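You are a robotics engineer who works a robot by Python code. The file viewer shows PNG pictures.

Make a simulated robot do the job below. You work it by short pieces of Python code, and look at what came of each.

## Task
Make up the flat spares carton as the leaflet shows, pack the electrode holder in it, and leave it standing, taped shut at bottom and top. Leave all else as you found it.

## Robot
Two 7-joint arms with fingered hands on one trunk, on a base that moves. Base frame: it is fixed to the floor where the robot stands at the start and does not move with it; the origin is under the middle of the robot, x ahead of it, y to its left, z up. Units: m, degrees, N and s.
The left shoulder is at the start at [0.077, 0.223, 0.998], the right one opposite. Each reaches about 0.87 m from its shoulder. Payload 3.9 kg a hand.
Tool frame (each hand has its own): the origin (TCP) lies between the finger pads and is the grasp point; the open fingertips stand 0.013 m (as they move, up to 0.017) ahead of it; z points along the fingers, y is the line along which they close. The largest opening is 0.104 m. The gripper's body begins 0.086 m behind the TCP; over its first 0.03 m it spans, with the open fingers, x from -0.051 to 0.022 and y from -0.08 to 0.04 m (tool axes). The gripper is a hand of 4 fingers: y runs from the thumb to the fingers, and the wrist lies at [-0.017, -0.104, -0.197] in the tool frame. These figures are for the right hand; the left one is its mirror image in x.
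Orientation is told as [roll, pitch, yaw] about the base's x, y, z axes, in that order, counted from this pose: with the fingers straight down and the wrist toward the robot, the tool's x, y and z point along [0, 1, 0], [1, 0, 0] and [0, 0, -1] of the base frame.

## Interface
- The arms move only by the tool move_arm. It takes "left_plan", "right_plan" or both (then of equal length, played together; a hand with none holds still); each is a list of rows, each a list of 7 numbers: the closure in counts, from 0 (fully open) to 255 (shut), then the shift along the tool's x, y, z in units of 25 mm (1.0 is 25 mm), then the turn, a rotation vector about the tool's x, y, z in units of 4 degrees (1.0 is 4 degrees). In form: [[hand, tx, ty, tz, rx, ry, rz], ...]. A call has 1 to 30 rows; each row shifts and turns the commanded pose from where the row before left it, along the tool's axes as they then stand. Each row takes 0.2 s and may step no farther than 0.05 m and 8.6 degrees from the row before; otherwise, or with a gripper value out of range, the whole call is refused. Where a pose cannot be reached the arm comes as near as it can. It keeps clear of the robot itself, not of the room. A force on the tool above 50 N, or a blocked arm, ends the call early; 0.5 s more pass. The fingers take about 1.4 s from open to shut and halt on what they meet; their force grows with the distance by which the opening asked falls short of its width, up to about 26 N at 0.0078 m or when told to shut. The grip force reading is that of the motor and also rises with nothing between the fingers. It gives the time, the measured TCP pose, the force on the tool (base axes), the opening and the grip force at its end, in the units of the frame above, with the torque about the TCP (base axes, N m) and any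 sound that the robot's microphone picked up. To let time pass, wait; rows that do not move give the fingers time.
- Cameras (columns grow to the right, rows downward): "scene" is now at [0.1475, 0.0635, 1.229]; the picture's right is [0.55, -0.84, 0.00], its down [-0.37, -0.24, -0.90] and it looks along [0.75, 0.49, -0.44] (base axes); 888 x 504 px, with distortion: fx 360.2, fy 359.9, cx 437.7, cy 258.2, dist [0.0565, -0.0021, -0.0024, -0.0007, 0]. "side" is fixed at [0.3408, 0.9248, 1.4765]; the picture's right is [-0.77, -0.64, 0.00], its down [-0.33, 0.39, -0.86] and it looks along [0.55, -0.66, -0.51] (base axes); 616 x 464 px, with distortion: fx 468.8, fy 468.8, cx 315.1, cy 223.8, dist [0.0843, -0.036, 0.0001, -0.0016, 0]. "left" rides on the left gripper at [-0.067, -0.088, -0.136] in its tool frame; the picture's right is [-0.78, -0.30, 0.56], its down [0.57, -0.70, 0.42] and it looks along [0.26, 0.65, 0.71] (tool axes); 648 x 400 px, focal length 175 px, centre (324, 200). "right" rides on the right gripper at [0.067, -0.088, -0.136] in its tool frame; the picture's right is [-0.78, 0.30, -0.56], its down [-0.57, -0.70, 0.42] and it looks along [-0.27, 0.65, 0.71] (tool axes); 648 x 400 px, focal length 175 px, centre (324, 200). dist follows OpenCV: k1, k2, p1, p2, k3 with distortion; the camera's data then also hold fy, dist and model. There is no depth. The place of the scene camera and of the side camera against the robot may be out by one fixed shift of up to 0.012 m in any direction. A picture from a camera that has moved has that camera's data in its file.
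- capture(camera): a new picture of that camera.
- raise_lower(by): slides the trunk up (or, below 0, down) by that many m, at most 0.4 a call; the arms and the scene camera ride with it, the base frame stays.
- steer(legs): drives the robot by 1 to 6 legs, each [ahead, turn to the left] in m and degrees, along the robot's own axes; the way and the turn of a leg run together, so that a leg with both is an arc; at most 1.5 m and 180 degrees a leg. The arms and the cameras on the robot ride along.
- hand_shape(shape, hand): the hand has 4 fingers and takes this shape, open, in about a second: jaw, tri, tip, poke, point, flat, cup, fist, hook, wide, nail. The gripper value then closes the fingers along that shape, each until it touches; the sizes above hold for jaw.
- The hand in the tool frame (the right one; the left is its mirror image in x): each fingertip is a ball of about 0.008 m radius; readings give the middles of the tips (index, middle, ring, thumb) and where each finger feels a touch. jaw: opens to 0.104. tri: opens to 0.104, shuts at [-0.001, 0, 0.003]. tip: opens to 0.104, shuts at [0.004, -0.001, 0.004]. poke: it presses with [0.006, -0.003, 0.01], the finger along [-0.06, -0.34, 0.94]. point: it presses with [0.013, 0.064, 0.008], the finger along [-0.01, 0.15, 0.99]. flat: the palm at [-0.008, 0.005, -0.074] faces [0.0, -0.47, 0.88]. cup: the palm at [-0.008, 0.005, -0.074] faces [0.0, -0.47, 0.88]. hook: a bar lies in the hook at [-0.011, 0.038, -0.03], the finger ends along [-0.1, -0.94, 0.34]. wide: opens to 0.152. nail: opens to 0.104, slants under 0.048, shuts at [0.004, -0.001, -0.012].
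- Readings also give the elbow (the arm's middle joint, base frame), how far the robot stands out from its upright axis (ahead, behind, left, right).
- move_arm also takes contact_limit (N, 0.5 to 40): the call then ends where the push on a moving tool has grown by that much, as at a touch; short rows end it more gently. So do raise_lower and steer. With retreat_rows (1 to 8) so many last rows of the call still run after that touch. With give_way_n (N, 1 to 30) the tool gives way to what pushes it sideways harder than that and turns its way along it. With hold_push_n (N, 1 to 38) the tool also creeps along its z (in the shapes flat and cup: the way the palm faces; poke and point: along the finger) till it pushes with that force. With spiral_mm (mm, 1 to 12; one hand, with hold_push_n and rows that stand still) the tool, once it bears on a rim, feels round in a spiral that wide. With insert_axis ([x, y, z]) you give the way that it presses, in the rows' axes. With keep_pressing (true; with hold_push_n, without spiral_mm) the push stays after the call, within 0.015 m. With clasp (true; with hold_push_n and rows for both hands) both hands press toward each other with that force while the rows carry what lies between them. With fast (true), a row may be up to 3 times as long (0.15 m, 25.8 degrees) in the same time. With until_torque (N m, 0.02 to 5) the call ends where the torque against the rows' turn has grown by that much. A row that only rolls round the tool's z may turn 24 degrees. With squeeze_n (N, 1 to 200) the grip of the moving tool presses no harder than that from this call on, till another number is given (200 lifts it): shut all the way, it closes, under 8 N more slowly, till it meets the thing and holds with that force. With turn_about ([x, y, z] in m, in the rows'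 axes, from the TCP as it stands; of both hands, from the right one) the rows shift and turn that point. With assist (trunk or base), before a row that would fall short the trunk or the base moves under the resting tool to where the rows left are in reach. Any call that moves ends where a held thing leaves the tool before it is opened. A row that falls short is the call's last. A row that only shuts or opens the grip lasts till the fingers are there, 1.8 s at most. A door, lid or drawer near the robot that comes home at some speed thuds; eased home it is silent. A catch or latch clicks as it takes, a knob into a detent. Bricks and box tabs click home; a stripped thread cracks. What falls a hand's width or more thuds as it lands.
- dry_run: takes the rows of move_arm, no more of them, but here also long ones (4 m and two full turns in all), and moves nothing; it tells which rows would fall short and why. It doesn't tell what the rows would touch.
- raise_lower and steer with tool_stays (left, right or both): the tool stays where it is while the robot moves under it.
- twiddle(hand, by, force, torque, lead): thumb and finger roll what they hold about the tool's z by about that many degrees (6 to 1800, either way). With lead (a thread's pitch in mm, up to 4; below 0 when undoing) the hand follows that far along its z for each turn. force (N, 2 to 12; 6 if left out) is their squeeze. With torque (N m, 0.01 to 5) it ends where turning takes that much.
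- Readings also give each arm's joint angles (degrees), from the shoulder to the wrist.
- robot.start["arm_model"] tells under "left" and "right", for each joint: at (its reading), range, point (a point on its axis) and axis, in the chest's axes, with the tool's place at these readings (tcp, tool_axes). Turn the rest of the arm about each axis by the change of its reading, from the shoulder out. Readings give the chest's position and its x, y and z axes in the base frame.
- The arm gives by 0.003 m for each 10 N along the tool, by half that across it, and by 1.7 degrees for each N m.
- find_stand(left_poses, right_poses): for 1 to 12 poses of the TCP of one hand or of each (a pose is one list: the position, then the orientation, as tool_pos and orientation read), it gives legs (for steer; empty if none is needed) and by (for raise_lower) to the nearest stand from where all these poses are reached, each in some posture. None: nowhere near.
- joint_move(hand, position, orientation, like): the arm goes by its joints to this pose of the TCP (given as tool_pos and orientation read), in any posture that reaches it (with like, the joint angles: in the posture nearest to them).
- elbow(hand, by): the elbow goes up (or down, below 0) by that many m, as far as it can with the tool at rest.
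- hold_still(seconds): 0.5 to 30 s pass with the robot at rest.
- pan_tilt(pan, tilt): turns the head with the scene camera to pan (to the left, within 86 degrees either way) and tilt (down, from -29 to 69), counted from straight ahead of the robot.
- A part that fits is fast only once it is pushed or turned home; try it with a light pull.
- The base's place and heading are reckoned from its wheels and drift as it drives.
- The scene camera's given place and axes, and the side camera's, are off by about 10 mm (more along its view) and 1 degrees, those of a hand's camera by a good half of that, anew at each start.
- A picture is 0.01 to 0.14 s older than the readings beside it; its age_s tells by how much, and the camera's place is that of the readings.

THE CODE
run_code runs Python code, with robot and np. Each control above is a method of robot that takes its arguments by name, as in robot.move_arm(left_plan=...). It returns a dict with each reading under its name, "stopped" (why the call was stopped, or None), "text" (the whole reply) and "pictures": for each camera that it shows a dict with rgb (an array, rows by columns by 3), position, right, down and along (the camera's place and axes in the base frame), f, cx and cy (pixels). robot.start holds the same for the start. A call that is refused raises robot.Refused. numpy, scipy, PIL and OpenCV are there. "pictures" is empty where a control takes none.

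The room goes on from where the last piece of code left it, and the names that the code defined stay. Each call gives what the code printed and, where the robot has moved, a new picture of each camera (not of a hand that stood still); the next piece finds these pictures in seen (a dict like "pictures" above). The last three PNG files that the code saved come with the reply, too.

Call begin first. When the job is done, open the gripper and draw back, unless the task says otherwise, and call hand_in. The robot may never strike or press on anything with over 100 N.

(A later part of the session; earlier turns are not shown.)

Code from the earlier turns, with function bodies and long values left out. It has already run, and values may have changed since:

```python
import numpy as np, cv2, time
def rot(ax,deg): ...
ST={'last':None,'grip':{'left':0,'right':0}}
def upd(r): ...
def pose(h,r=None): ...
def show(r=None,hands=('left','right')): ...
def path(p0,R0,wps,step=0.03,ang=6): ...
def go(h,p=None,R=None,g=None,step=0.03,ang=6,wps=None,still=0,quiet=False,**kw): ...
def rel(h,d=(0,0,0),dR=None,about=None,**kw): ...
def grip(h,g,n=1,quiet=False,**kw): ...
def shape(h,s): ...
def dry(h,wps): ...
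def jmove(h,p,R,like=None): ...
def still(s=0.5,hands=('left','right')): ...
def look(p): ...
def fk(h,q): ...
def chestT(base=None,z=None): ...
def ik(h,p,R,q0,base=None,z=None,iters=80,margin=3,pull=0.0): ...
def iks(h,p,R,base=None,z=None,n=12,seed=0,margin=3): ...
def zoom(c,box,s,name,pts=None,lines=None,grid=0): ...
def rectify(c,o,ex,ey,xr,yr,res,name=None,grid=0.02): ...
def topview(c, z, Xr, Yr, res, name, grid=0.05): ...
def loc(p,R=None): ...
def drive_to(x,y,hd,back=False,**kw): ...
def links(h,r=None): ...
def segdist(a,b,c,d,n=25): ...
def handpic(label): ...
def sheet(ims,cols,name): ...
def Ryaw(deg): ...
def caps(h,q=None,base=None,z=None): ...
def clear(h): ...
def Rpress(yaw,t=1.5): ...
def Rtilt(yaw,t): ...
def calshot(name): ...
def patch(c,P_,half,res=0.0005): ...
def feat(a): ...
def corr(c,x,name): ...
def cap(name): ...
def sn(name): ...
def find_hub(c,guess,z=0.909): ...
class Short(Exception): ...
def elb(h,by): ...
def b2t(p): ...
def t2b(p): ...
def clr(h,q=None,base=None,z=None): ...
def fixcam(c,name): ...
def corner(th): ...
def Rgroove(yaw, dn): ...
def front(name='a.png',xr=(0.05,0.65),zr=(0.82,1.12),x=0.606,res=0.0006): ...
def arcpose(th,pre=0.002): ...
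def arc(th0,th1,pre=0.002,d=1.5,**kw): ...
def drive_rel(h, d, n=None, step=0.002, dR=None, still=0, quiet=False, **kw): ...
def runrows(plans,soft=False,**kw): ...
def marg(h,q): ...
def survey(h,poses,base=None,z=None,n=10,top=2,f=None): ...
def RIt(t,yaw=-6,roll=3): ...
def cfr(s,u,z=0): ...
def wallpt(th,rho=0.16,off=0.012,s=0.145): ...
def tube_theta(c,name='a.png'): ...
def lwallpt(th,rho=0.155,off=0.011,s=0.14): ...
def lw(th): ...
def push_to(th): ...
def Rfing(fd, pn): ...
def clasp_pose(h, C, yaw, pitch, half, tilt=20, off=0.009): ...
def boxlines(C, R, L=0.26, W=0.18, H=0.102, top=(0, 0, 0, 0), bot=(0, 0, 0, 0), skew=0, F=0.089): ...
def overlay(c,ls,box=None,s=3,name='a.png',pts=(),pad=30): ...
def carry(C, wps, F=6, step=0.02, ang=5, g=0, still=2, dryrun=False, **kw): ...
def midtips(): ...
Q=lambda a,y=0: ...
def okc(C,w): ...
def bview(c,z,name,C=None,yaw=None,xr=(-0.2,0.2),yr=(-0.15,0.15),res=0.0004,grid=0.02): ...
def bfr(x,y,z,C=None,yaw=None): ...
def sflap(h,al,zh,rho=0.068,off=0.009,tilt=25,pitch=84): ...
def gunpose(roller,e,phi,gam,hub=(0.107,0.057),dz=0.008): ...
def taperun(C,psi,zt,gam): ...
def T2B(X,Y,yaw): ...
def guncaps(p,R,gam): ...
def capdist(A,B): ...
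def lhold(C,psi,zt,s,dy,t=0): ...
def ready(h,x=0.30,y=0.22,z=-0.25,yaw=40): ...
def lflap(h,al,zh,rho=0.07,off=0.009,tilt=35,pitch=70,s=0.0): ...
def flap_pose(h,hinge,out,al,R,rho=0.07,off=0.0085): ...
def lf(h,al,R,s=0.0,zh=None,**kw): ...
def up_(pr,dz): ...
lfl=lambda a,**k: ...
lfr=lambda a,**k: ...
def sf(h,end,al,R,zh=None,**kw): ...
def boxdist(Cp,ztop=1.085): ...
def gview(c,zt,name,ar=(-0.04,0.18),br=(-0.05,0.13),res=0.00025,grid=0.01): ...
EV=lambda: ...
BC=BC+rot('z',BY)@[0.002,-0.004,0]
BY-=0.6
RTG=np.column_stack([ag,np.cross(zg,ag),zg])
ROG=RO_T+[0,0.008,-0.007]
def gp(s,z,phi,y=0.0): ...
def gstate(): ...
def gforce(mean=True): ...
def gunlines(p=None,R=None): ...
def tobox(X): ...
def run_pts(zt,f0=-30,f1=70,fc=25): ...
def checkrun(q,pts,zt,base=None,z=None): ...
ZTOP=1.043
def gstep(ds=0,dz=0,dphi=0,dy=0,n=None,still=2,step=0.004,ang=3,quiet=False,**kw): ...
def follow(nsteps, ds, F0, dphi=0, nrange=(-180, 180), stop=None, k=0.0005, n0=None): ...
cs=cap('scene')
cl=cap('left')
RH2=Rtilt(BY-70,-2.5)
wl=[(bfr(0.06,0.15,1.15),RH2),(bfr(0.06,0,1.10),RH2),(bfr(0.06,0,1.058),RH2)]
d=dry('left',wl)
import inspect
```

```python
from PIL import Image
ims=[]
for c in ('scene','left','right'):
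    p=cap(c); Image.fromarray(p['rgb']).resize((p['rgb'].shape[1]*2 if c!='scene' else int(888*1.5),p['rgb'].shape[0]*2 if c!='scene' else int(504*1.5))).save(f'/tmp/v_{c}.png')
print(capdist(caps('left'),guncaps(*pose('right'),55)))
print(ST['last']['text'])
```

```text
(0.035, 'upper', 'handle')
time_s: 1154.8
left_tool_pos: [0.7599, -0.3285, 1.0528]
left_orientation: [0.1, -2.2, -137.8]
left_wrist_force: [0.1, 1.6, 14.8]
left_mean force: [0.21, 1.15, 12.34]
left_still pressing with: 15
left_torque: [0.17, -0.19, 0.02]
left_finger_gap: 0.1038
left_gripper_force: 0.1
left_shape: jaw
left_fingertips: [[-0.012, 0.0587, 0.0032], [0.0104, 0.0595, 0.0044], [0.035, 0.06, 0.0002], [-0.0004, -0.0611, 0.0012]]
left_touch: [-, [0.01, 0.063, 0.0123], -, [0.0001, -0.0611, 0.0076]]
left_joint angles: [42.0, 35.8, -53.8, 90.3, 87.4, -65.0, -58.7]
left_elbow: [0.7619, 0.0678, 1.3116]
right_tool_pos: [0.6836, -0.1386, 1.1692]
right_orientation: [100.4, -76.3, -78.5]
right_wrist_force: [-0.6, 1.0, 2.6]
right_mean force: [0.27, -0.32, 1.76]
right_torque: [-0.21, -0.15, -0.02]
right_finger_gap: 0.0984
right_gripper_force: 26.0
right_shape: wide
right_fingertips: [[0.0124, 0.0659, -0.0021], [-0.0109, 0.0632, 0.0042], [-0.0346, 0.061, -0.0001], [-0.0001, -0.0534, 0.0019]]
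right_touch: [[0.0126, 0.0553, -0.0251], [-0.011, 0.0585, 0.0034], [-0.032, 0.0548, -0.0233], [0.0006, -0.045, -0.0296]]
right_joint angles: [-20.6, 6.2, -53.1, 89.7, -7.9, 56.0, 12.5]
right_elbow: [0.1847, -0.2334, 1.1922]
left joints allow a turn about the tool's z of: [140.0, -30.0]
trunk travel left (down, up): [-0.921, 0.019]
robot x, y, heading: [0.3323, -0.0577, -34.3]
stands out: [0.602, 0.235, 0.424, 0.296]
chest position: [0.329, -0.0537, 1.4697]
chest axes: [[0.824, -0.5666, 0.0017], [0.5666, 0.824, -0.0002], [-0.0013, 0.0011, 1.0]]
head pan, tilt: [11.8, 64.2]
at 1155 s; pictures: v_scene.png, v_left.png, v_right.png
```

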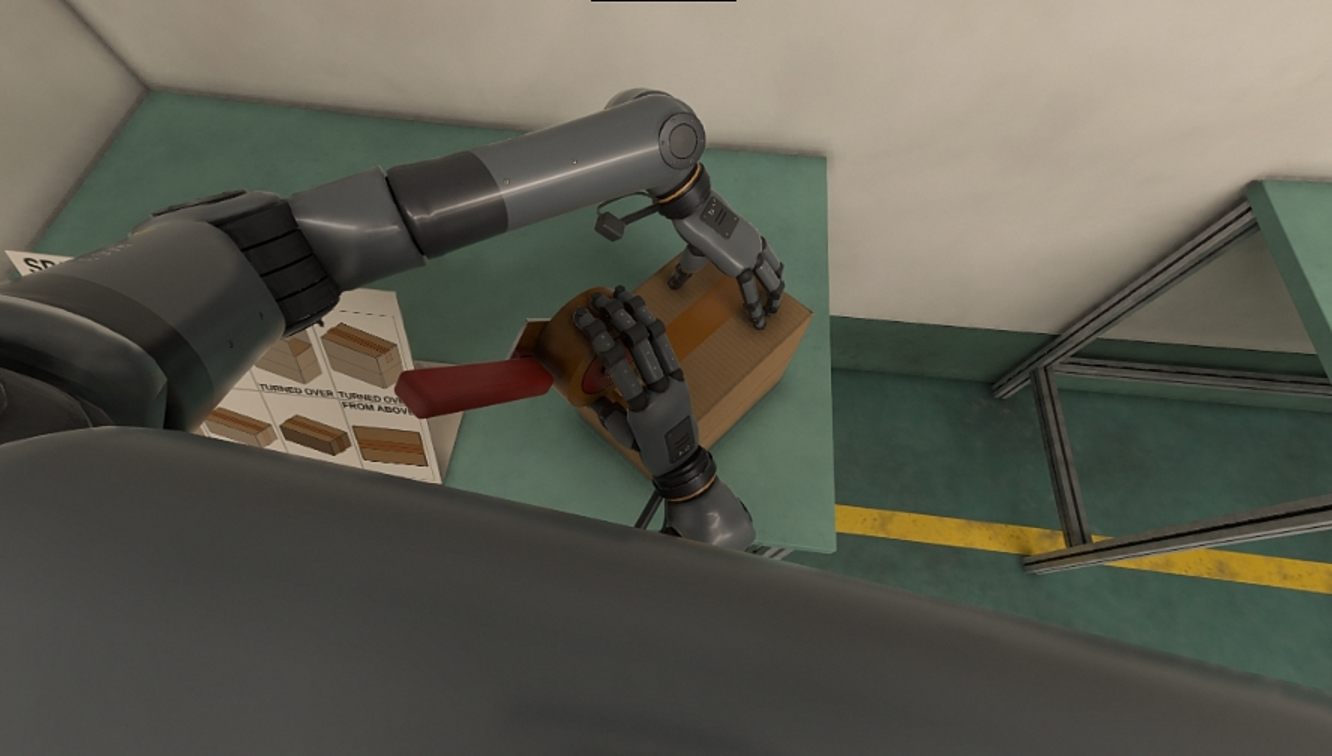

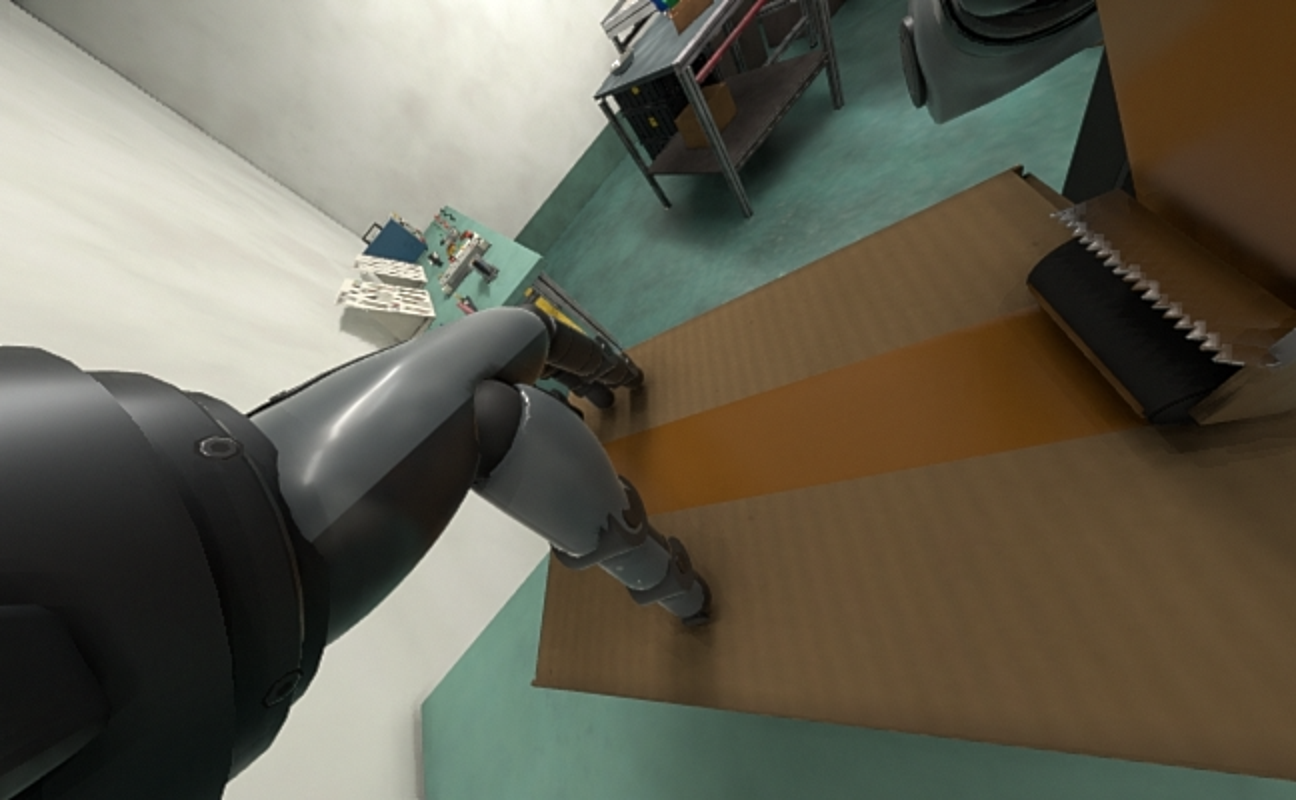

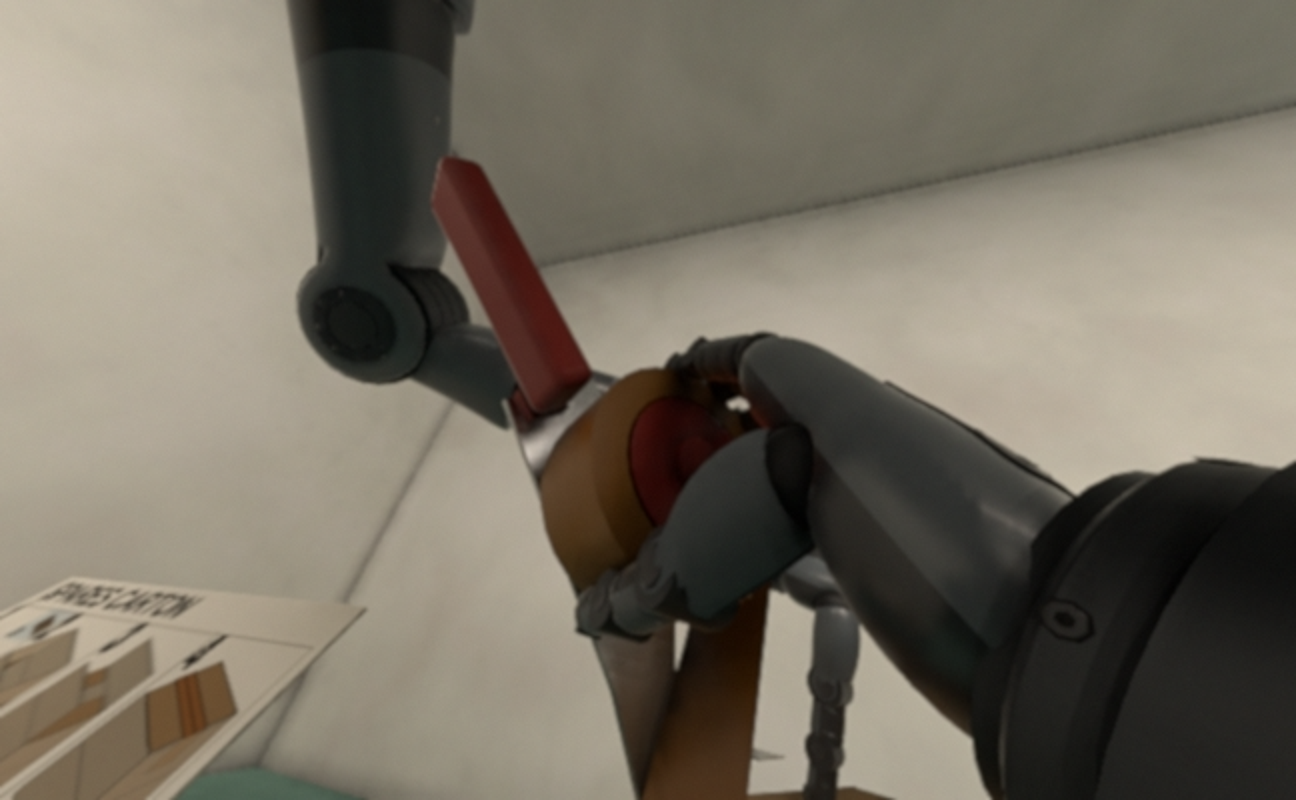

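```python
follow(6,0.0035,6,dphi=1.5,nrange=(90,180),n0=90)
print(capdist(caps('left'),guncaps(*pose('right'),55)))
follow(8,0.003,5.5,dphi=1.5,nrange=(90,180),n0=100)
print(capdist(caps('left'),guncaps(*pose('right'),55)))
```

```text
t 1155.9 s -0.1145 y -0.0010 z 1.0555 phi 42.7 F [ 0.3 -0.2  4.3] T -0.24 L [-1.3  1.4 15.3] [] 
t 1157.0 s -0.1176 y 0.0006 z 1.0555 phi 44.3 F [ 0.7 -0.4  6.2] T -0.35 L [-1.1  0.2 14.9] [] 
t 1158.5 s -0.1223 y -0.0003 z 1.0552 phi 46.0 F [ 0.6 -0.1  6.3] T -0.37 L [-1.   1.  15.3] [] 
t 1160.0 s -0.1267 y -0.0003 z 1.0544 phi 47.5 F [ 0.7 -0.9  6.6] T -0.39 L [-1.   1.1 15. ] [] 
t 1161.5 s -0.1300 y -0.0000 z 1.0554 phi 48.9 F [ 0.2 -0.7  4.8] T -0.35 L [-1.2  1.  16. ] [] 
t 1163.0 s -0.1344 y 0.0015 z 1.0540 phi 50.0 F [-1.4 -0.   2.2] T 0.04 L [-1.5  0.8 15.6] [] 
(0.046, 'upper', 'handle')
t 1164.6 s -0.1363 y -0.0009 z 1.0530 phi 51.5 F [-2.  -0.1  3.7] T 0.04 L [-1.1  0.8 15.2] [] 
t 1166.0 s -0.1396 y -0.0002 z 1.0483 phi 52.6 F [-4.   0.   2.6] T 0.25 L [-0.9  0.9 15.4] [] 
t 1167.5 s -0.1398 y -0.0004 z 1.0473 phi 54.2 F [-3.4 -0.7  4.4] T 0.08 L [-1.5  0.8 15. ] [] 
t 1169.1 s -0.1427 y -0.0004 z 1.0448 phi 55.5 F [-3.7 -0.5  3.5] T 0.12 L [-1.   1.2 15.2] [] 
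t 1170.5 s -0.1433 y -0.0002 z 1.0420 phi 57.2 F [-2.6  0.3  1.2] T 0.11 L [-1.6  0.9 15.4] [] 
t 1172.0 s -0.1448 y -0.0010 z 1.0390 phi 58.7 F [-2.8 -0.   0.2] T 0.27 L [-1.7  0.5 15.1] [] 
t 1173.5 s -0.1447 y -0.0005 z 1.0352 phi 59.8 F [-3.6 -0.2  0.2] T 0.31 L [-1.2  0.8 15.1] [] 
t 1175.0 s -0.1440 y -0.0000 z 1.0313 phi 61.4 F [-4.8 -0.1  0.4] T 0.39 L [-1.1  0.4 15.1] ['heard: rip'] 
(0.088, 'elbow', 'roll')
at 1175 s; pictures: scene, right, left, side
```

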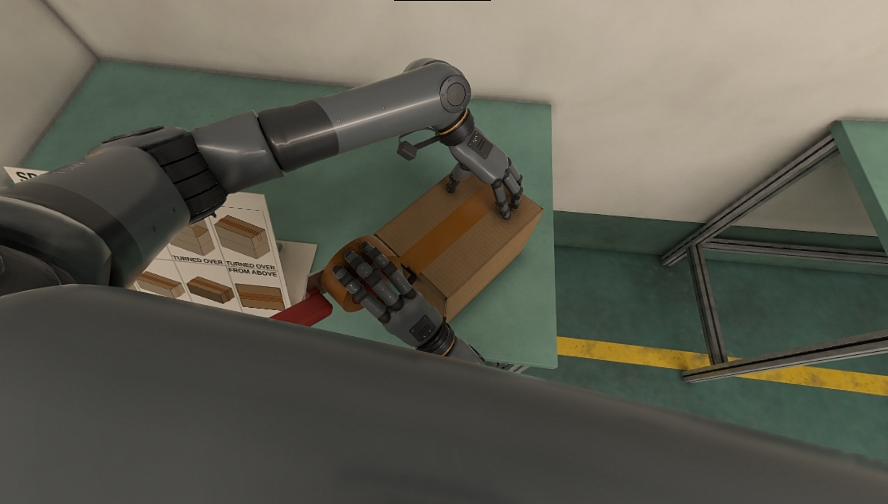

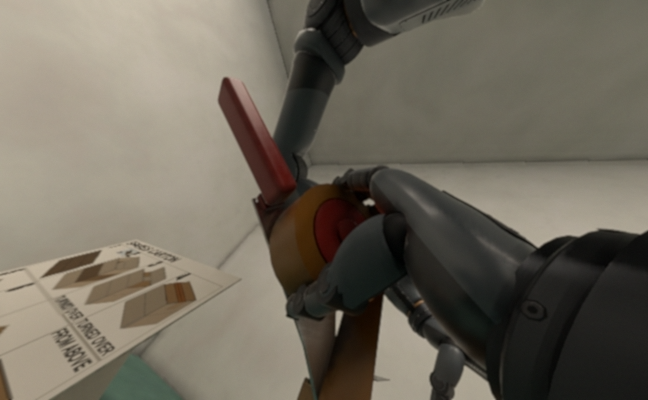

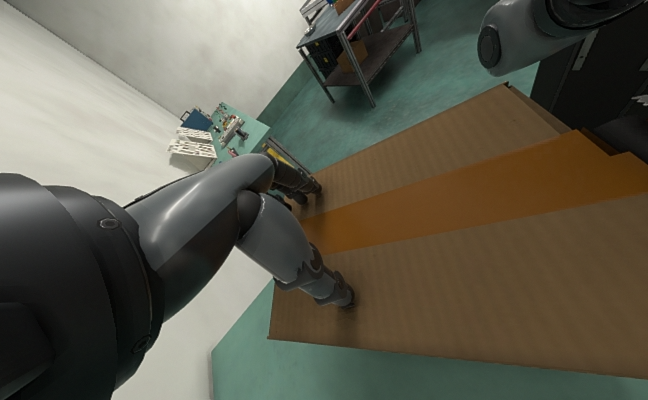

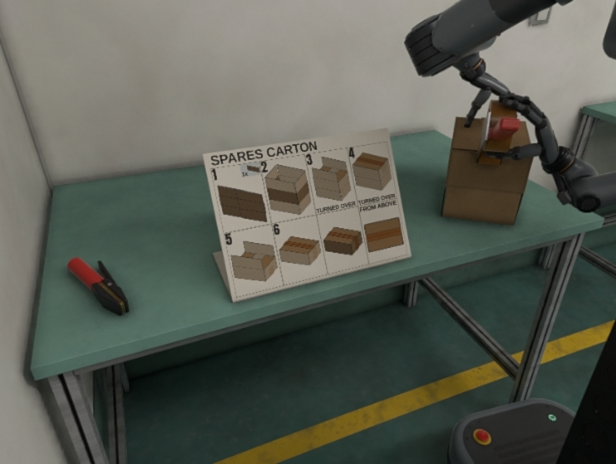

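```python
follow(7,0.0075,6,dphi=0.3,nrange=(180,180),n0=180,stop=lambda g:g['z']<0.982)
print(capdist(caps('left'),guncaps(*pose('right'),55)))
print(ST['last']['right_joint angles'], ST['last']['right_elbow'])
p=cap('side'); zoom(p,(430,80,600,240)) if False else None
Image.fromarray(p['rgb'][70:250,420:616]).resize((196*5,180*5),Image.LANCZOS).save('/tmp/side_z.png')
```

```text
t 1178.7 s -0.1425 y 0.0002 z 1.0230 phi 61.4 F [-4.9 -0.1  0.4] T 0.39 L [-0.6  0.8 15.3] ['heard: rip'] 
t 1180.4 s -0.1434 y 0.0005 z 1.0146 phi 61.7 F [-5.2  0.1  0. ] T 0.46 L [-0.8 -0.3 14.8] [] 
t 1182.0 s -0.1432 y 0.0005 z 1.0079 phi 61.6 F [-6.4 -0.1  0.7] T 0.52 L [-0.1  0.6 14.6] [] 
t 1183.7 s -0.1440 y 0.0006 z 1.0023 phi 62.2 F [-6.6 -0.6  0.7] T 0.51 L [-0.2  0.7 14.6] ['heard: rip'] 
t 1185.5 s -0.1434 y -0.0005 z 0.9930 phi 62.2 F [-6.4 -0.5  0.5] T 0.52 L [ 0.3  0.5 14.6] [] 
t 1187.2 s -0.1433 y 0.0003 z 0.9849 phi 62.8 F [-6.2 -0.2  0.9] T 0.55 L [-0.1  0.5 14.7] [] 
t 1188.8 s -0.1425 y 0.0012 z 0.9785 phi 63.0 F [-6.6 -0.4  0.6] T 0.54 L [ 0.2  0.4 15. ] [] 
(0.134, 'elbow', 'roll')
[-12.1, 1.6, -57.7, 61.9, -13.5, 74.7, -7.3] [0.233, -0.2368, 1.1831]
at 1190 s; pictures: scene, right, side, side_z.png
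```

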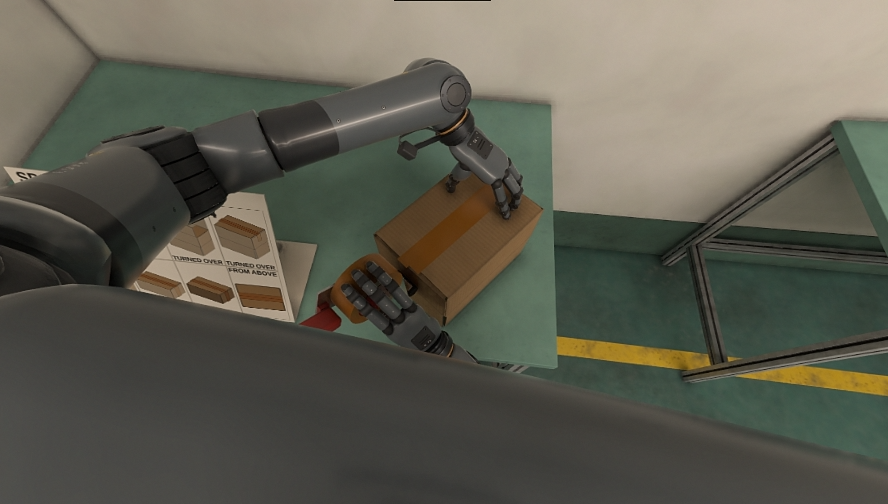

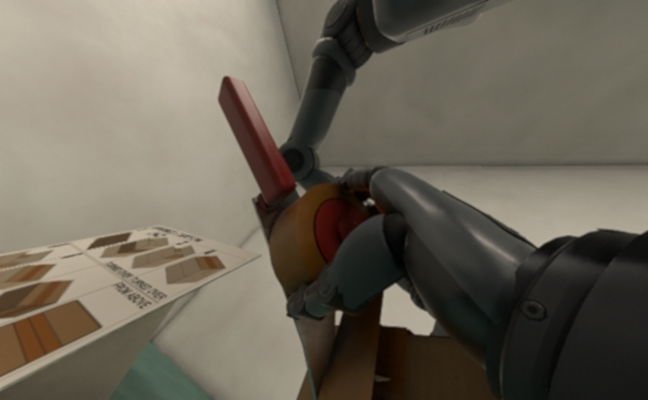

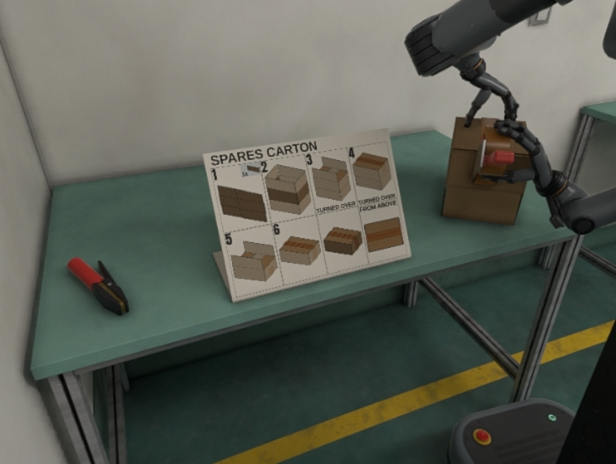

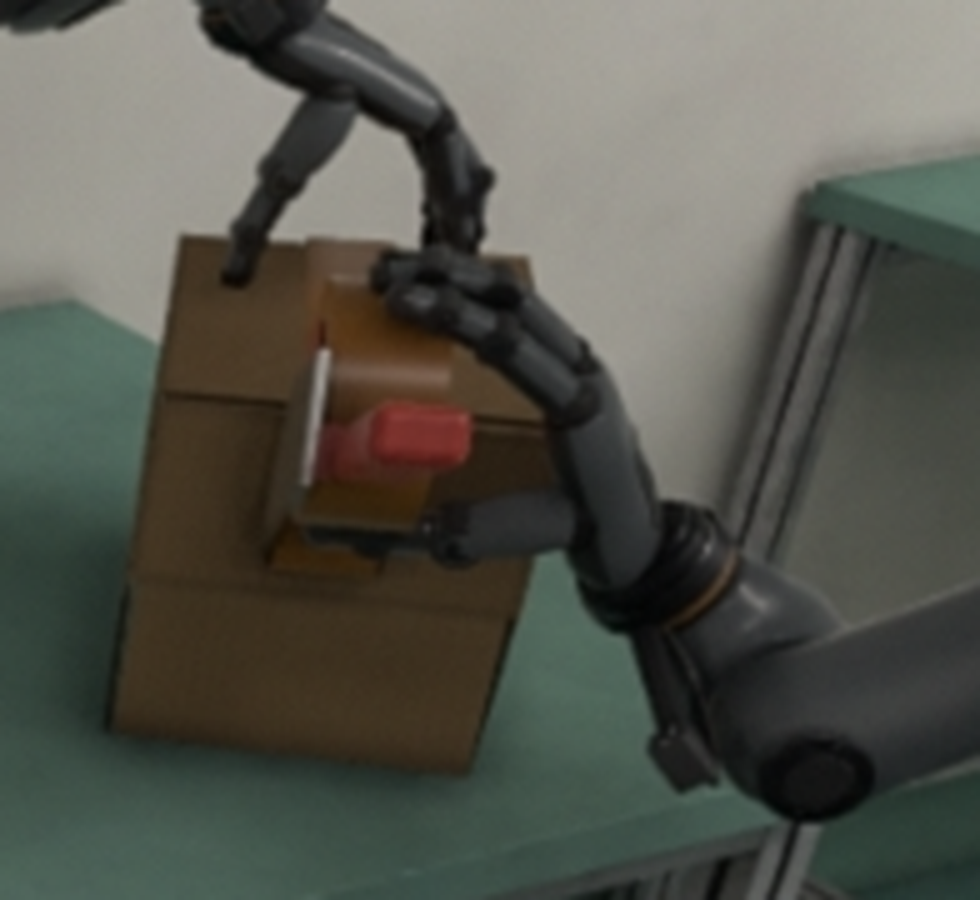

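```python
for i in range(8):
    follow(1,0.0,4,dphi=-3,nrange=(180,180),n0=180)
print(capdist(caps('left'),guncaps(*pose('right'),55)))
print(ST['last']['right_joint angles'], ST['last']['right_elbow'])
p=cap('right'); Image.fromarray(p['rgb'][200:400,230:530]).resize((1200,800),Image.LANCZOS).save('/tmp/r_z.png')
```

```text
t 1192.9 s -0.1427 y -0.0005 z 0.9790 phi 60.2 F [-4.2 -0.5  0.5] T 0.42 L [-0.3  0.4 15.2] [] 
t 1194.3 s -0.1434 y -0.0010 z 0.9771 phi 57.6 F [-4.3 -0.2  0.4] T 0.36 L [-0.6  0.5 15.1] [] 
t 1195.9 s -0.1447 y 0.0001 z 0.9770 phi 54.4 F [-4.  -0.3  0.6] T 0.41 L [-0.9  1.2 15.7] [] 
t 1197.4 s -0.1426 y 0.0010 z 0.9801 phi 51.7 F [-4.2 -0.2 -0.1] T 0.46 L [-0.2  0.4 15. ] [] 
t 1198.9 s -0.1434 y 0.0004 z 0.9780 phi 48.7 F [-3.5  0.2  0.2] T 0.35 L [-0.3  0.4 15.3] [] 
t 1200.4 s -0.1431 y -0.0000 z 0.9793 phi 45.2 F [-3.5 -0.2  0.3] T 0.38 L [-0.7  1.  15.8] [] 
t 1201.9 s -0.1445 y -0.0010 z 0.9797 phi 42.4 F [-4.5  0.1  0.3] T 0.47 L [-0.3  0.5 15.3] [] 
t 1203.3 s -0.1450 y -0.0001 z 0.9789 phi 39.8 F [-4.7 -1.2  1. ] T 0.24 L [-0.   0.9 15.2] [] 
(0.078, 'upper', 'handle')
[-16.6, 1.0, -55.1, 69.5, -3.9, 69.2, 8.9] [0.2209, -0.2261, 1.1854]
at 1204 s; pictures: scene, right, side, r_z.png
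```

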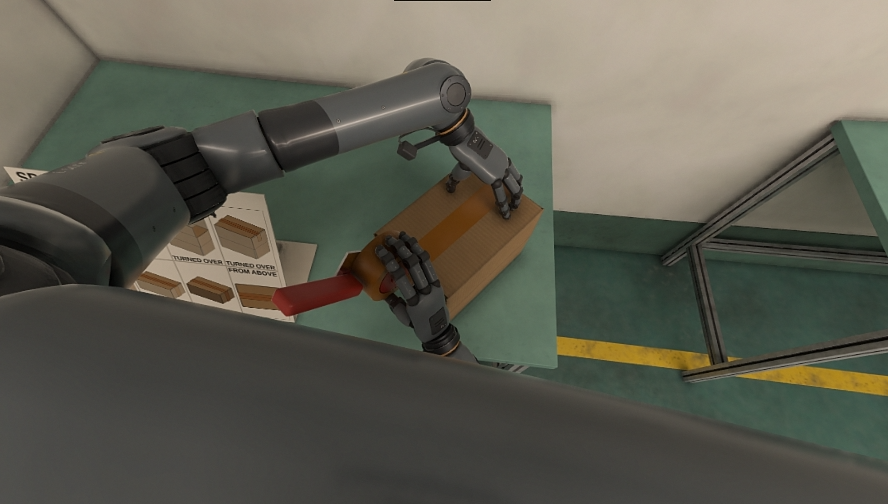

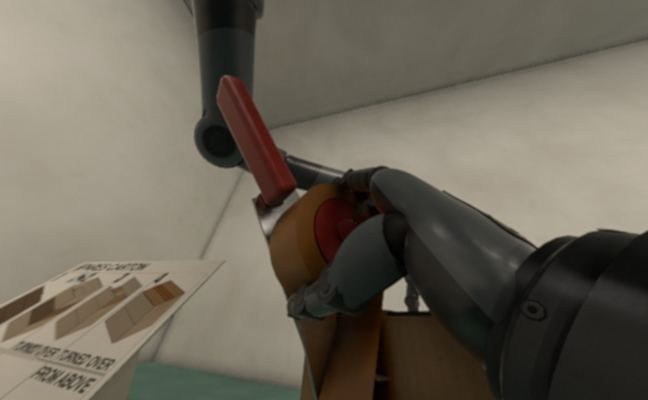

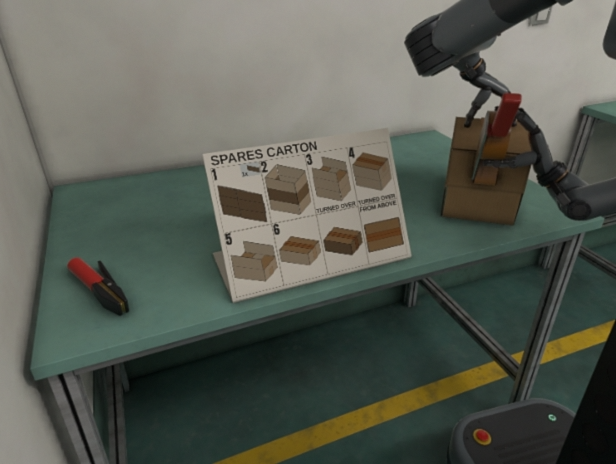

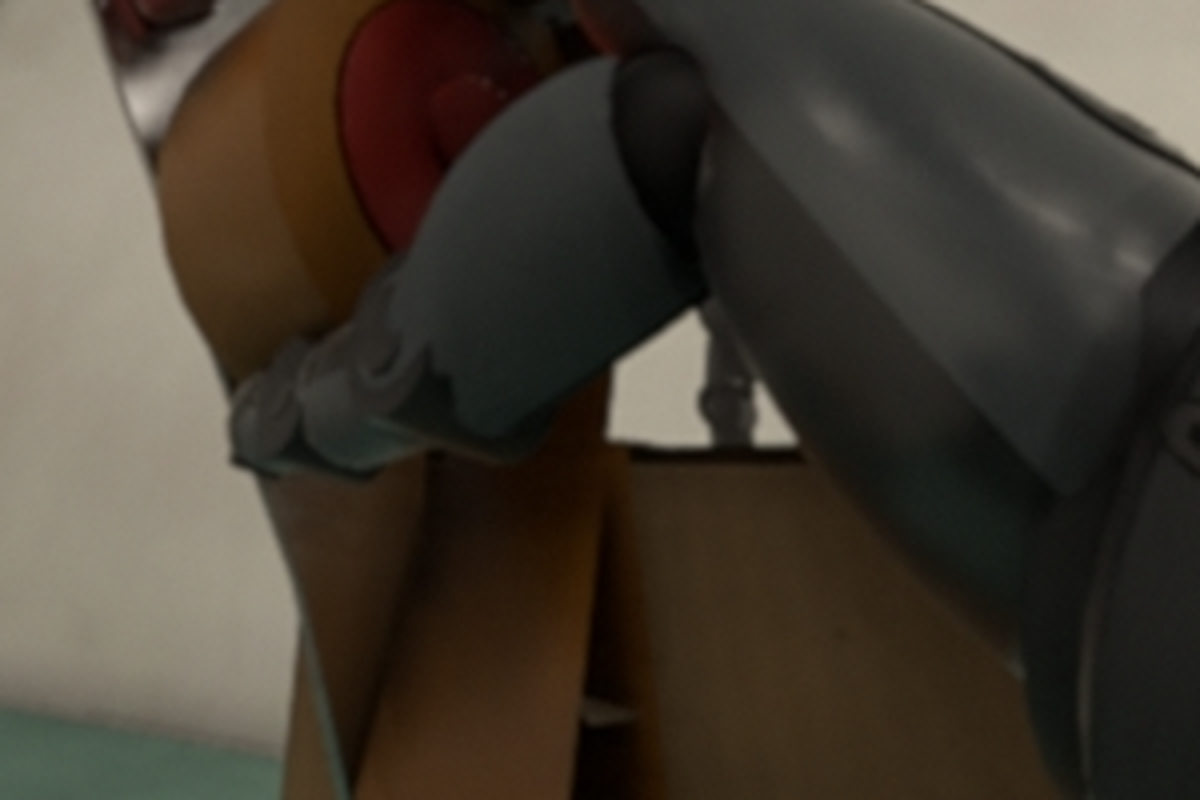

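```python
for i in range(4):
    gstep(ds=-0.0008,dphi=-2.5)
    if np.linalg.norm(gforce())>9: break
print(capdist(caps('left'),guncaps(*pose('right'),55)))
print(ST['last']['text'][-900:])
p=cap('right'); Image.fromarray(p['rgb'][200:400,230:530]).resize((1200,800),Image.LANCZOS).save('/tmp/r_z.png')
```

```text
t 1207.4 s -0.1463 y 0.0008 z 0.9798 phi 37.0 F [-7.5 -0.6  3.6] T 0.27 L [ 0.8  1.4 14.1] [] 
t 1208.8 s -0.1478 y 0.0009 z 0.9806 phi 34.6 F [-10.3  -0.9   4.5] T 0.46 L [ 1.3  1.5 14.2] [] 
(0.068, 'upper', 'handle')
7.3, -69.4, -75.1]
right_wrist_force: [-3.9, 9.5, 0.4]
right_mean force: [-4.71, 9.24, 0.26]
right_torque: [0.41, 0.22, -0.11]
right_finger_gap: 0.099
right_gripper_force: 26.1
right_shape: wide
right_fingertips: [[0.0127, 0.0647, -0.0021], [-0.011, 0.0623, 0.0042], [-0.0356, 0.0576, 0.0], [0.001, -0.0554, 0.0024]]
right_touch: [[0.0119, 0.0567, -0.0247], [-0.0108, 0.0574, 0.0041], [-0.0323, 0.0547, -0.0222], [0.0025, -0.0451, -0.0301]]
right_joint angles: [-17.8, 0.9, -54.7, 71.7, -1.9, 67.0, 12.3]
right_elbow: [0.2142, -0.2192, 1.1863]
right joints allow a turn about the tool's z of: [40.0, -190.0]
trunk travel left (down, up): [-0.921, 0.019]
robot x, y, heading: [0.3322, -0.0577, -34.3]
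stands out: [0.601, 0.235, 0.424, 0.289]
chest position: [0.3271, -0.0524, 1.4676]
chest axes: [[0.8241, -0.5665, 0.003], [0.5665, 0.8241, -0.001], [-0.0019, 0.0025, 1.0]]
head pan, tilt: [11.8, 64.2]
at 1210 s; pictures: scene, right, side, r_z.png
```

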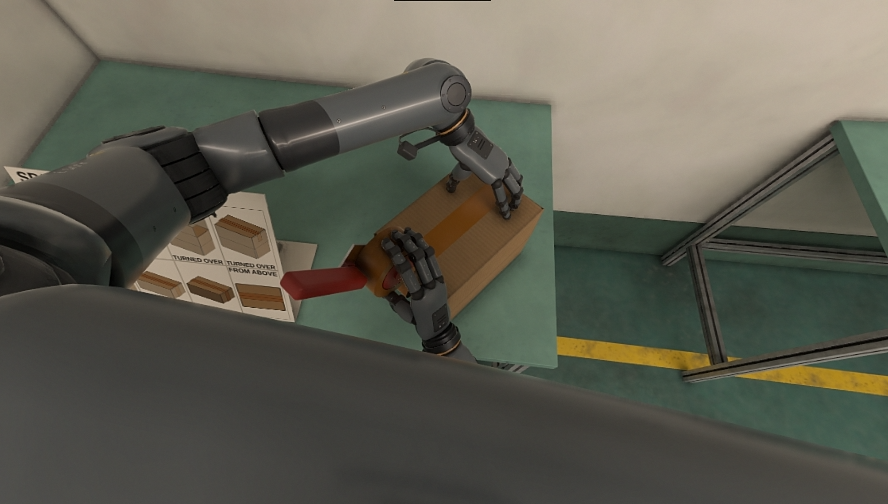

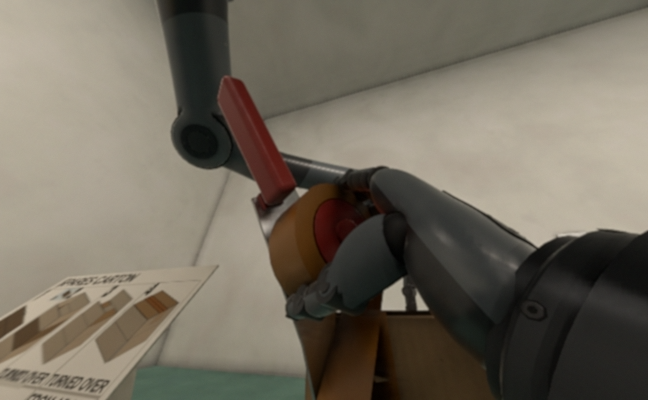

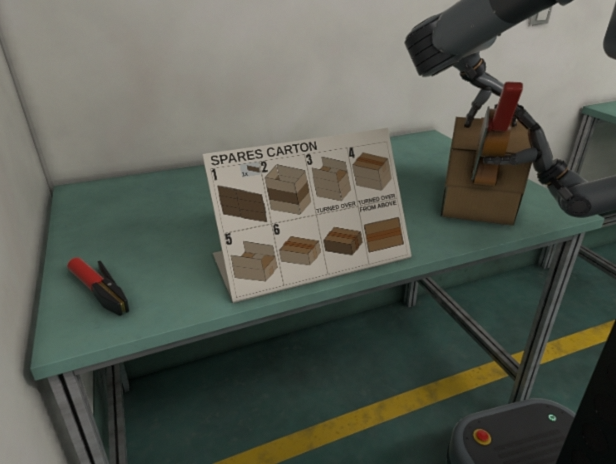

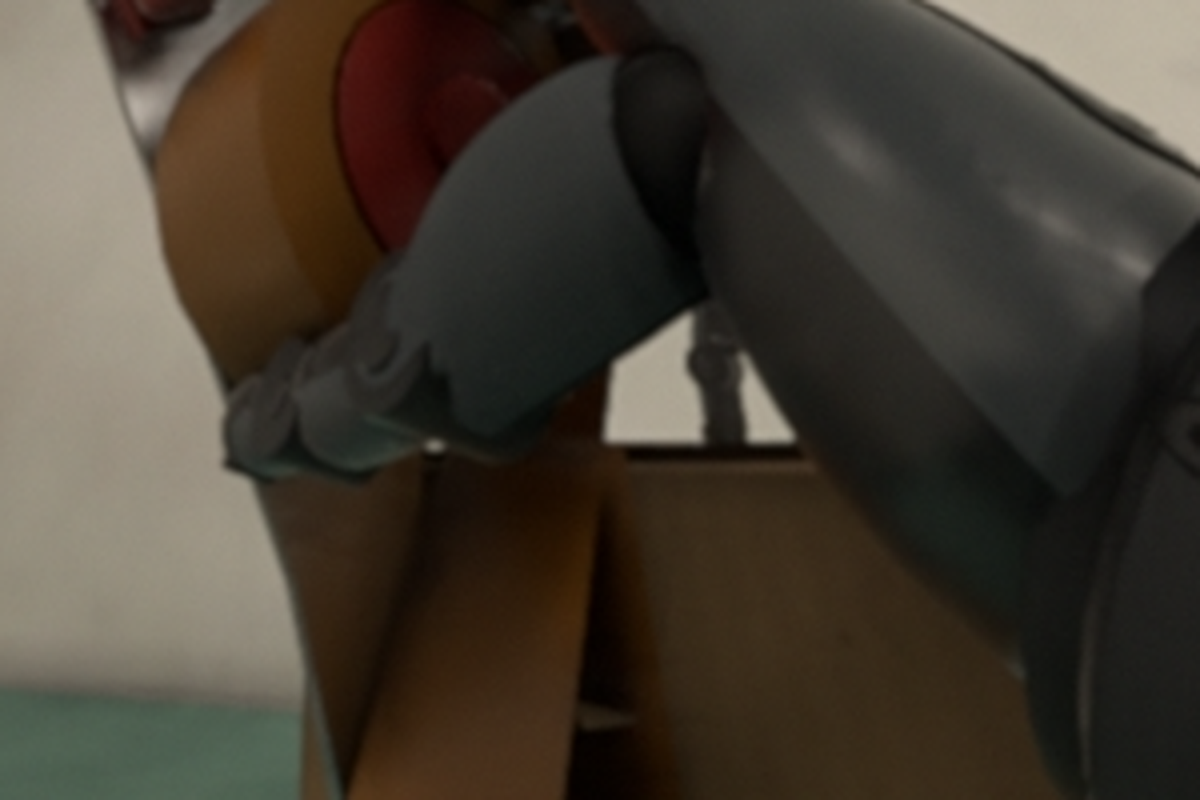

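```python
gstep(ds=-0.005)
import os,glob,time
fs=sorted(glob.glob('/tmp/*.png')+glob.glob('*.png'),key=os.path.getmtime)
print([(os.path.basename(f),int(time.time()-os.path.getmtime(f))//60) for f in fs][-80:])
print(os.getcwd())
```

```text
t 1213.1 s -0.1500 y 0.0012 z 0.9804 phi 34.8 F [-5.2 -0.3  2.7] T 0.22 L [ 0.1  0.9 15.9] [] 
[('p0.png', 109), ('p1.png', 109), ('p2.png', 109), ('c.png', 16), ('a.png', 7), ('b.png', 7), ('v_scene.png', 5), ('v_left.png', 5), ('v_right.png', 5), ('side_z.png', 2), ('r_z.png', 0)]
/workdir/runs/start0
at 1214 s; pictures: scene, side
```

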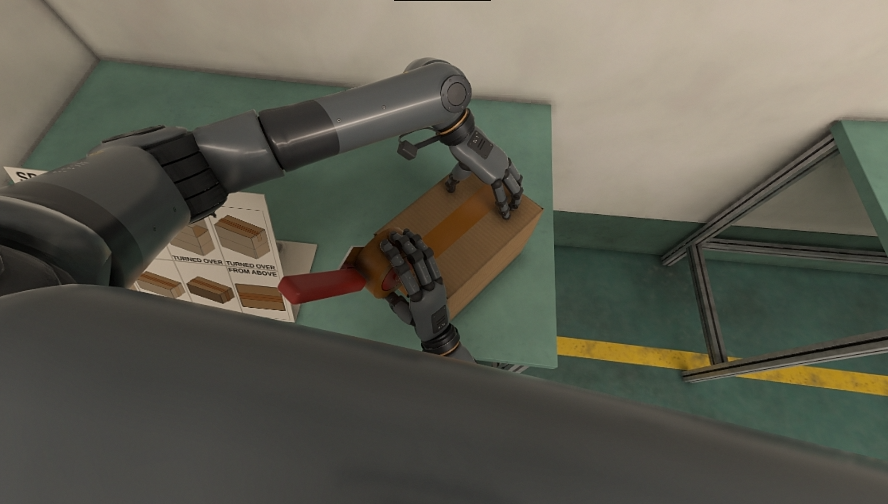

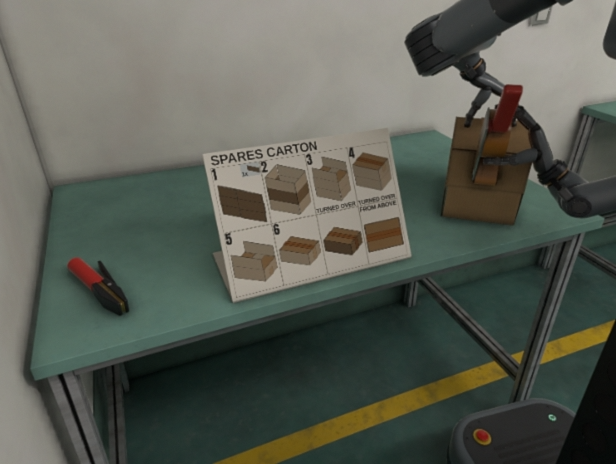

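```python
def gturn(axis,ang,n=None,d=(0,0,0),**kw):
    p,R=pose('right'); ax=rot('z',BY)@np.array(axis,float); n=n or int(np.ceil(max(abs(ang)/2.5,np.linalg.norm(d)/0.004,1))); rows=[]; dd=rot('z',BY)@np.array(d,float)
    for i in range(n):
        Ri=rot(ax,ang*i/n)@R; rows.append([255]+[float(x) for x in Ri.T@dd/n/0.025]+[float(x) for x in Ri.T@ax*ang/n/4])
    rows+=[[255,0,0,0,0,0,0]]*2
    r=upd(robot.move_arm(right_plan=rows,turn_about=[float(x) for x in ROG],**kw)); g=gstate()
    print('t %.1f'%r['time_s'],{k:float(v) for k,v in g.items()},gforce(),(rot('z',BY).T@np.array(r['right_torque'])).round(2),[l for l in r['text'].split('\n') if 'heard' in l],r['stopped'])
gstep(ds=-0.006)
gturn([0,0,1],-8)
for i in range(6):
    gturn([0,0,1],0,d=(0.002,0,0))
    if np.linalg.norm(gforce())>3.5: break
p=cap('right'); Image.fromarray(p['rgb'][200:400,230:530]).resize((1200,800),Image.LANCZOS).save('/tmp/r_z.png')
```

```text
t 1217.0 s -0.1505 y -0.0000 z 0.9812 phi 35.1 F [ 0.1 -0.  -0. ] T 0.04 L [-1.3  0.2 15.8] [] 
t 1219.0 {'s': -0.1538, 'y': 0.0008, 'z': 0.9793, 'phi': 34.9} [-0.5 -0.2  0.5] [-0.   -0.03 -0.01] [] None
t 1220.5 {'s': -0.1522, 'y': 0.0011, 'z': 0.9788, 'phi': 34.7} [-2.1 -0.3  0.8] [-0.02  0.12  0.05] [] None
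t 1222.0 {'s': -0.1523, 'y': 0.0005, 'z': 0.981, 'phi': 34.6} [-4.1 -0.8  1.6] [-0.01  0.18  0.03] [] None
at 1223 s; pictures: scene, right, side, r_z.png
```

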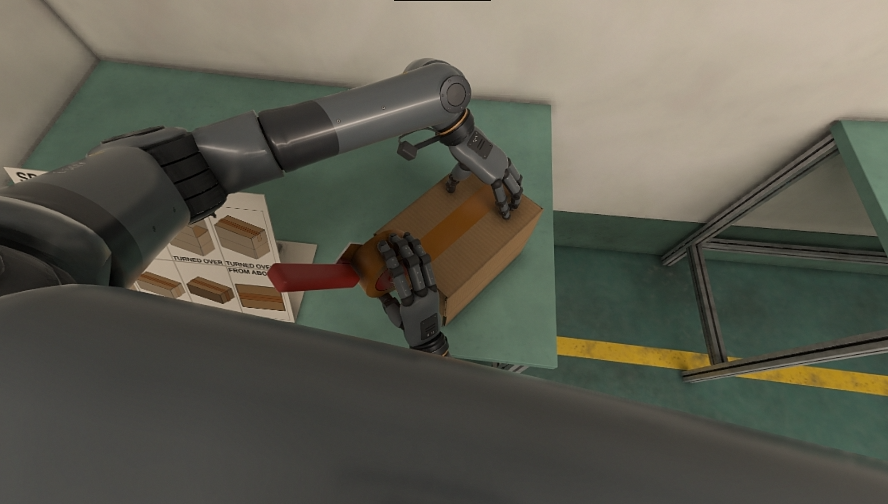

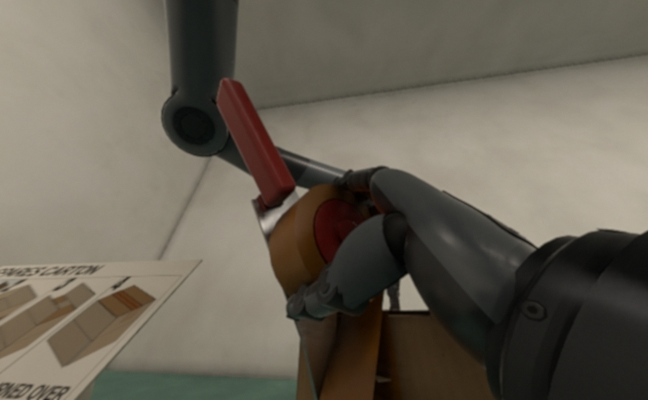

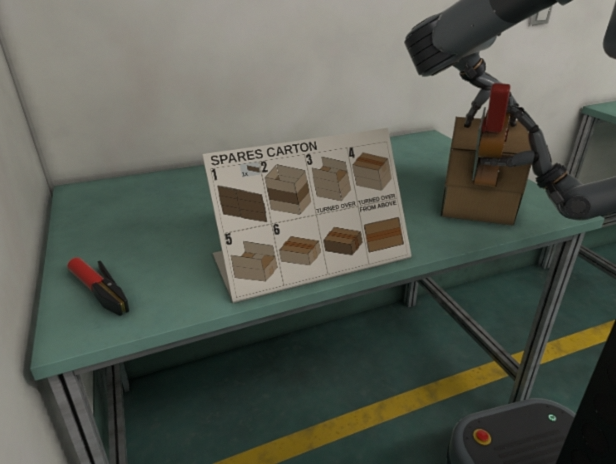

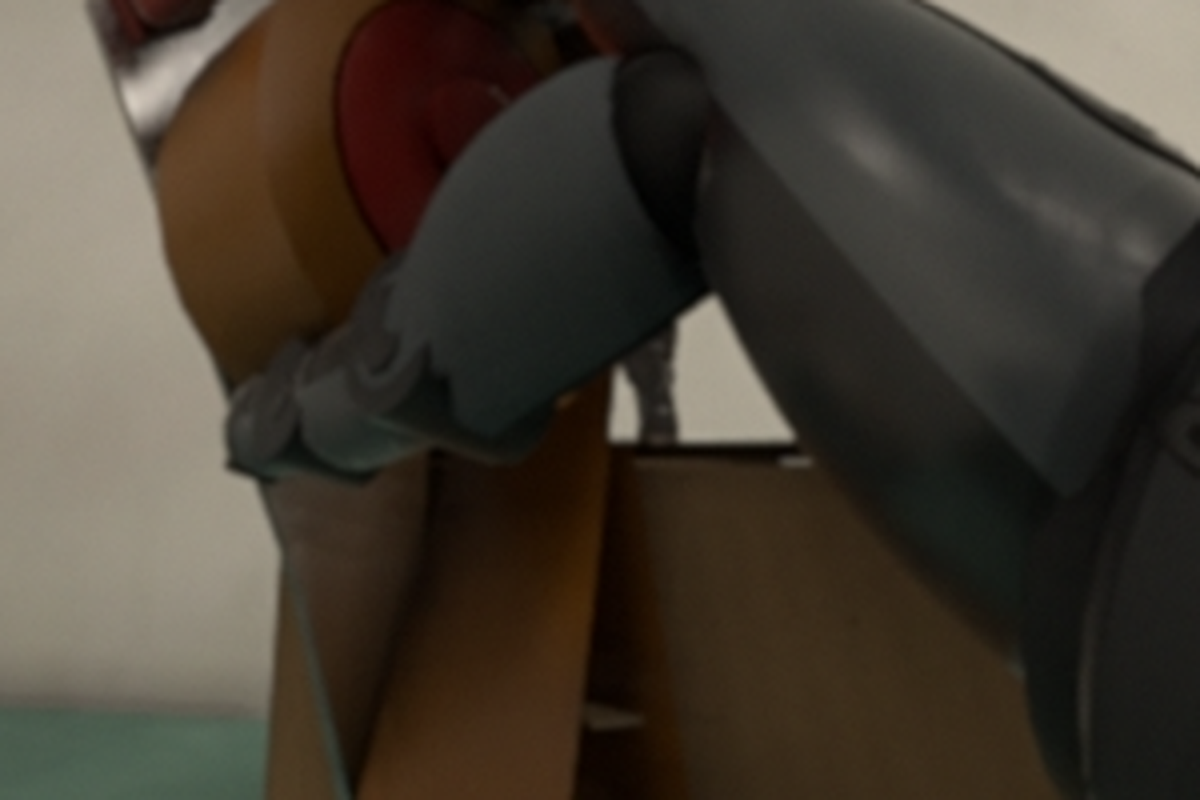

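```python
gturn([0,0,1],8,d=(-0.002,0,0))
names=[]
for k,v in list(globals().items()):
    if isinstance(v,dict) and 'rgb' in v: names.append((k,v['rgb'].shape,np.round(v['position'],2).tolist()))
    elif isinstance(v,(list,tuple)) and len(v) and isinstance(v[0],dict) and 'rgb' in v[0]: names.append((k,len(v),[np.round(x['position'],2).tolist() for x in v]))
for n in names: print(n)
```

```text
t 1226.6 {'s': -0.151, 'y': 0.0018, 'z': 0.98, 'phi': 34.9} [-1.  -0.2  0.7] [-0.01 -0.03  0.03] [] None
('v', (464, 616, 3), [0.34, 0.92, 1.48])
('S0', (504, 888, 3), [0.15, 0.06, 1.23])
('D0', (464, 616, 3), [0.34, 0.92, 1.48])
('L0', (400, 648, 3), [0.36, 0.31, 1.13])
('R0', (400, 648, 3), [0.42, 0.01, 1.21])
('S1', (504, 888, 3), [0.16, 0.01, 1.22])
('S2', (504, 888, 3), [0.16, 0.01, 1.6])
('D2', (464, 616, 3), [0.34, 0.92, 1.48])
('p', (400, 648, 3), [0.52, -0.05, 1.04])
('CA', (400, 648, 3), [0.89, 0.67, 1.32])
('CB', (400, 648, 3), [0.92, 0.59, 1.23])
('CC', (400, 648, 3), [0.96, 0.49, 1.14])
('RV1', (400, 648, 3), [0.81, 0.29, 1.0])
('CD', (400, 648, 3), [0.88, 0.74, 1.29])
('SV1', (504, 888, 3), [0.52, 0.54, 1.54])
('RV2', (400, 648, 3), [0.84, 0.4, 1.14])
('RV3', (400, 648, 3), [0.88, 0.52, 1.1])
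('c0', (400, 648, 3), [0.87, 0.23, 1.06])
('c1', (400, 648, 3), [0.89, 0.32, 1.06])
('CAL', 18, [[0.58, 0.48, 1.58], [0.57, 0.55, 1.58], [0.56, 0.43, 1.6], [0.61, 0.48, 1.62], [0.6, 0.53, 1.62], [0.59, 0.44, 1.63], [0.86, 0.17, 1.29], [0.9, 0.19, 1.16], [0.93, 0.19, 1.24], [1.01, 0.22, 1.22], [0.94, 0.24, 1.21], [0.91, 0.23, 1.31], [0.89, 0.58, 1.36], [0.91, 0.54, 1.24], [0.92, 0.57, 1.29], [0.99, 0.47, 1.3], [0.95, 0.47, 1.31], [1.05, 0.46, 1.34]])
('ref', (400, 648, 3), [0.92, 0.57, 1.29])
('cs', (504, 888, 3), [0.43, -0.11, 1.63])
('cd', (464, 616, 3), [0.34, 0.92, 1.48])
('cl', (400, 648, 3), [0.86, -0.06, 1.3])
('cr', (400, 648, 3), [0.63, -0.39, 1.31])
('cl2', (400, 648, 3), [0.92, -0.0, 1.46])
('GREF', (400, 648, 3), [1.03, 0.05, 1.05])
('c2', (400, 648, 3), [1.03, 0.05, 1.05])
('cs2', (504, 888, 3), [0.44, -0.13, 1.65])
at 1227 s; pictures: scene, right, side
```

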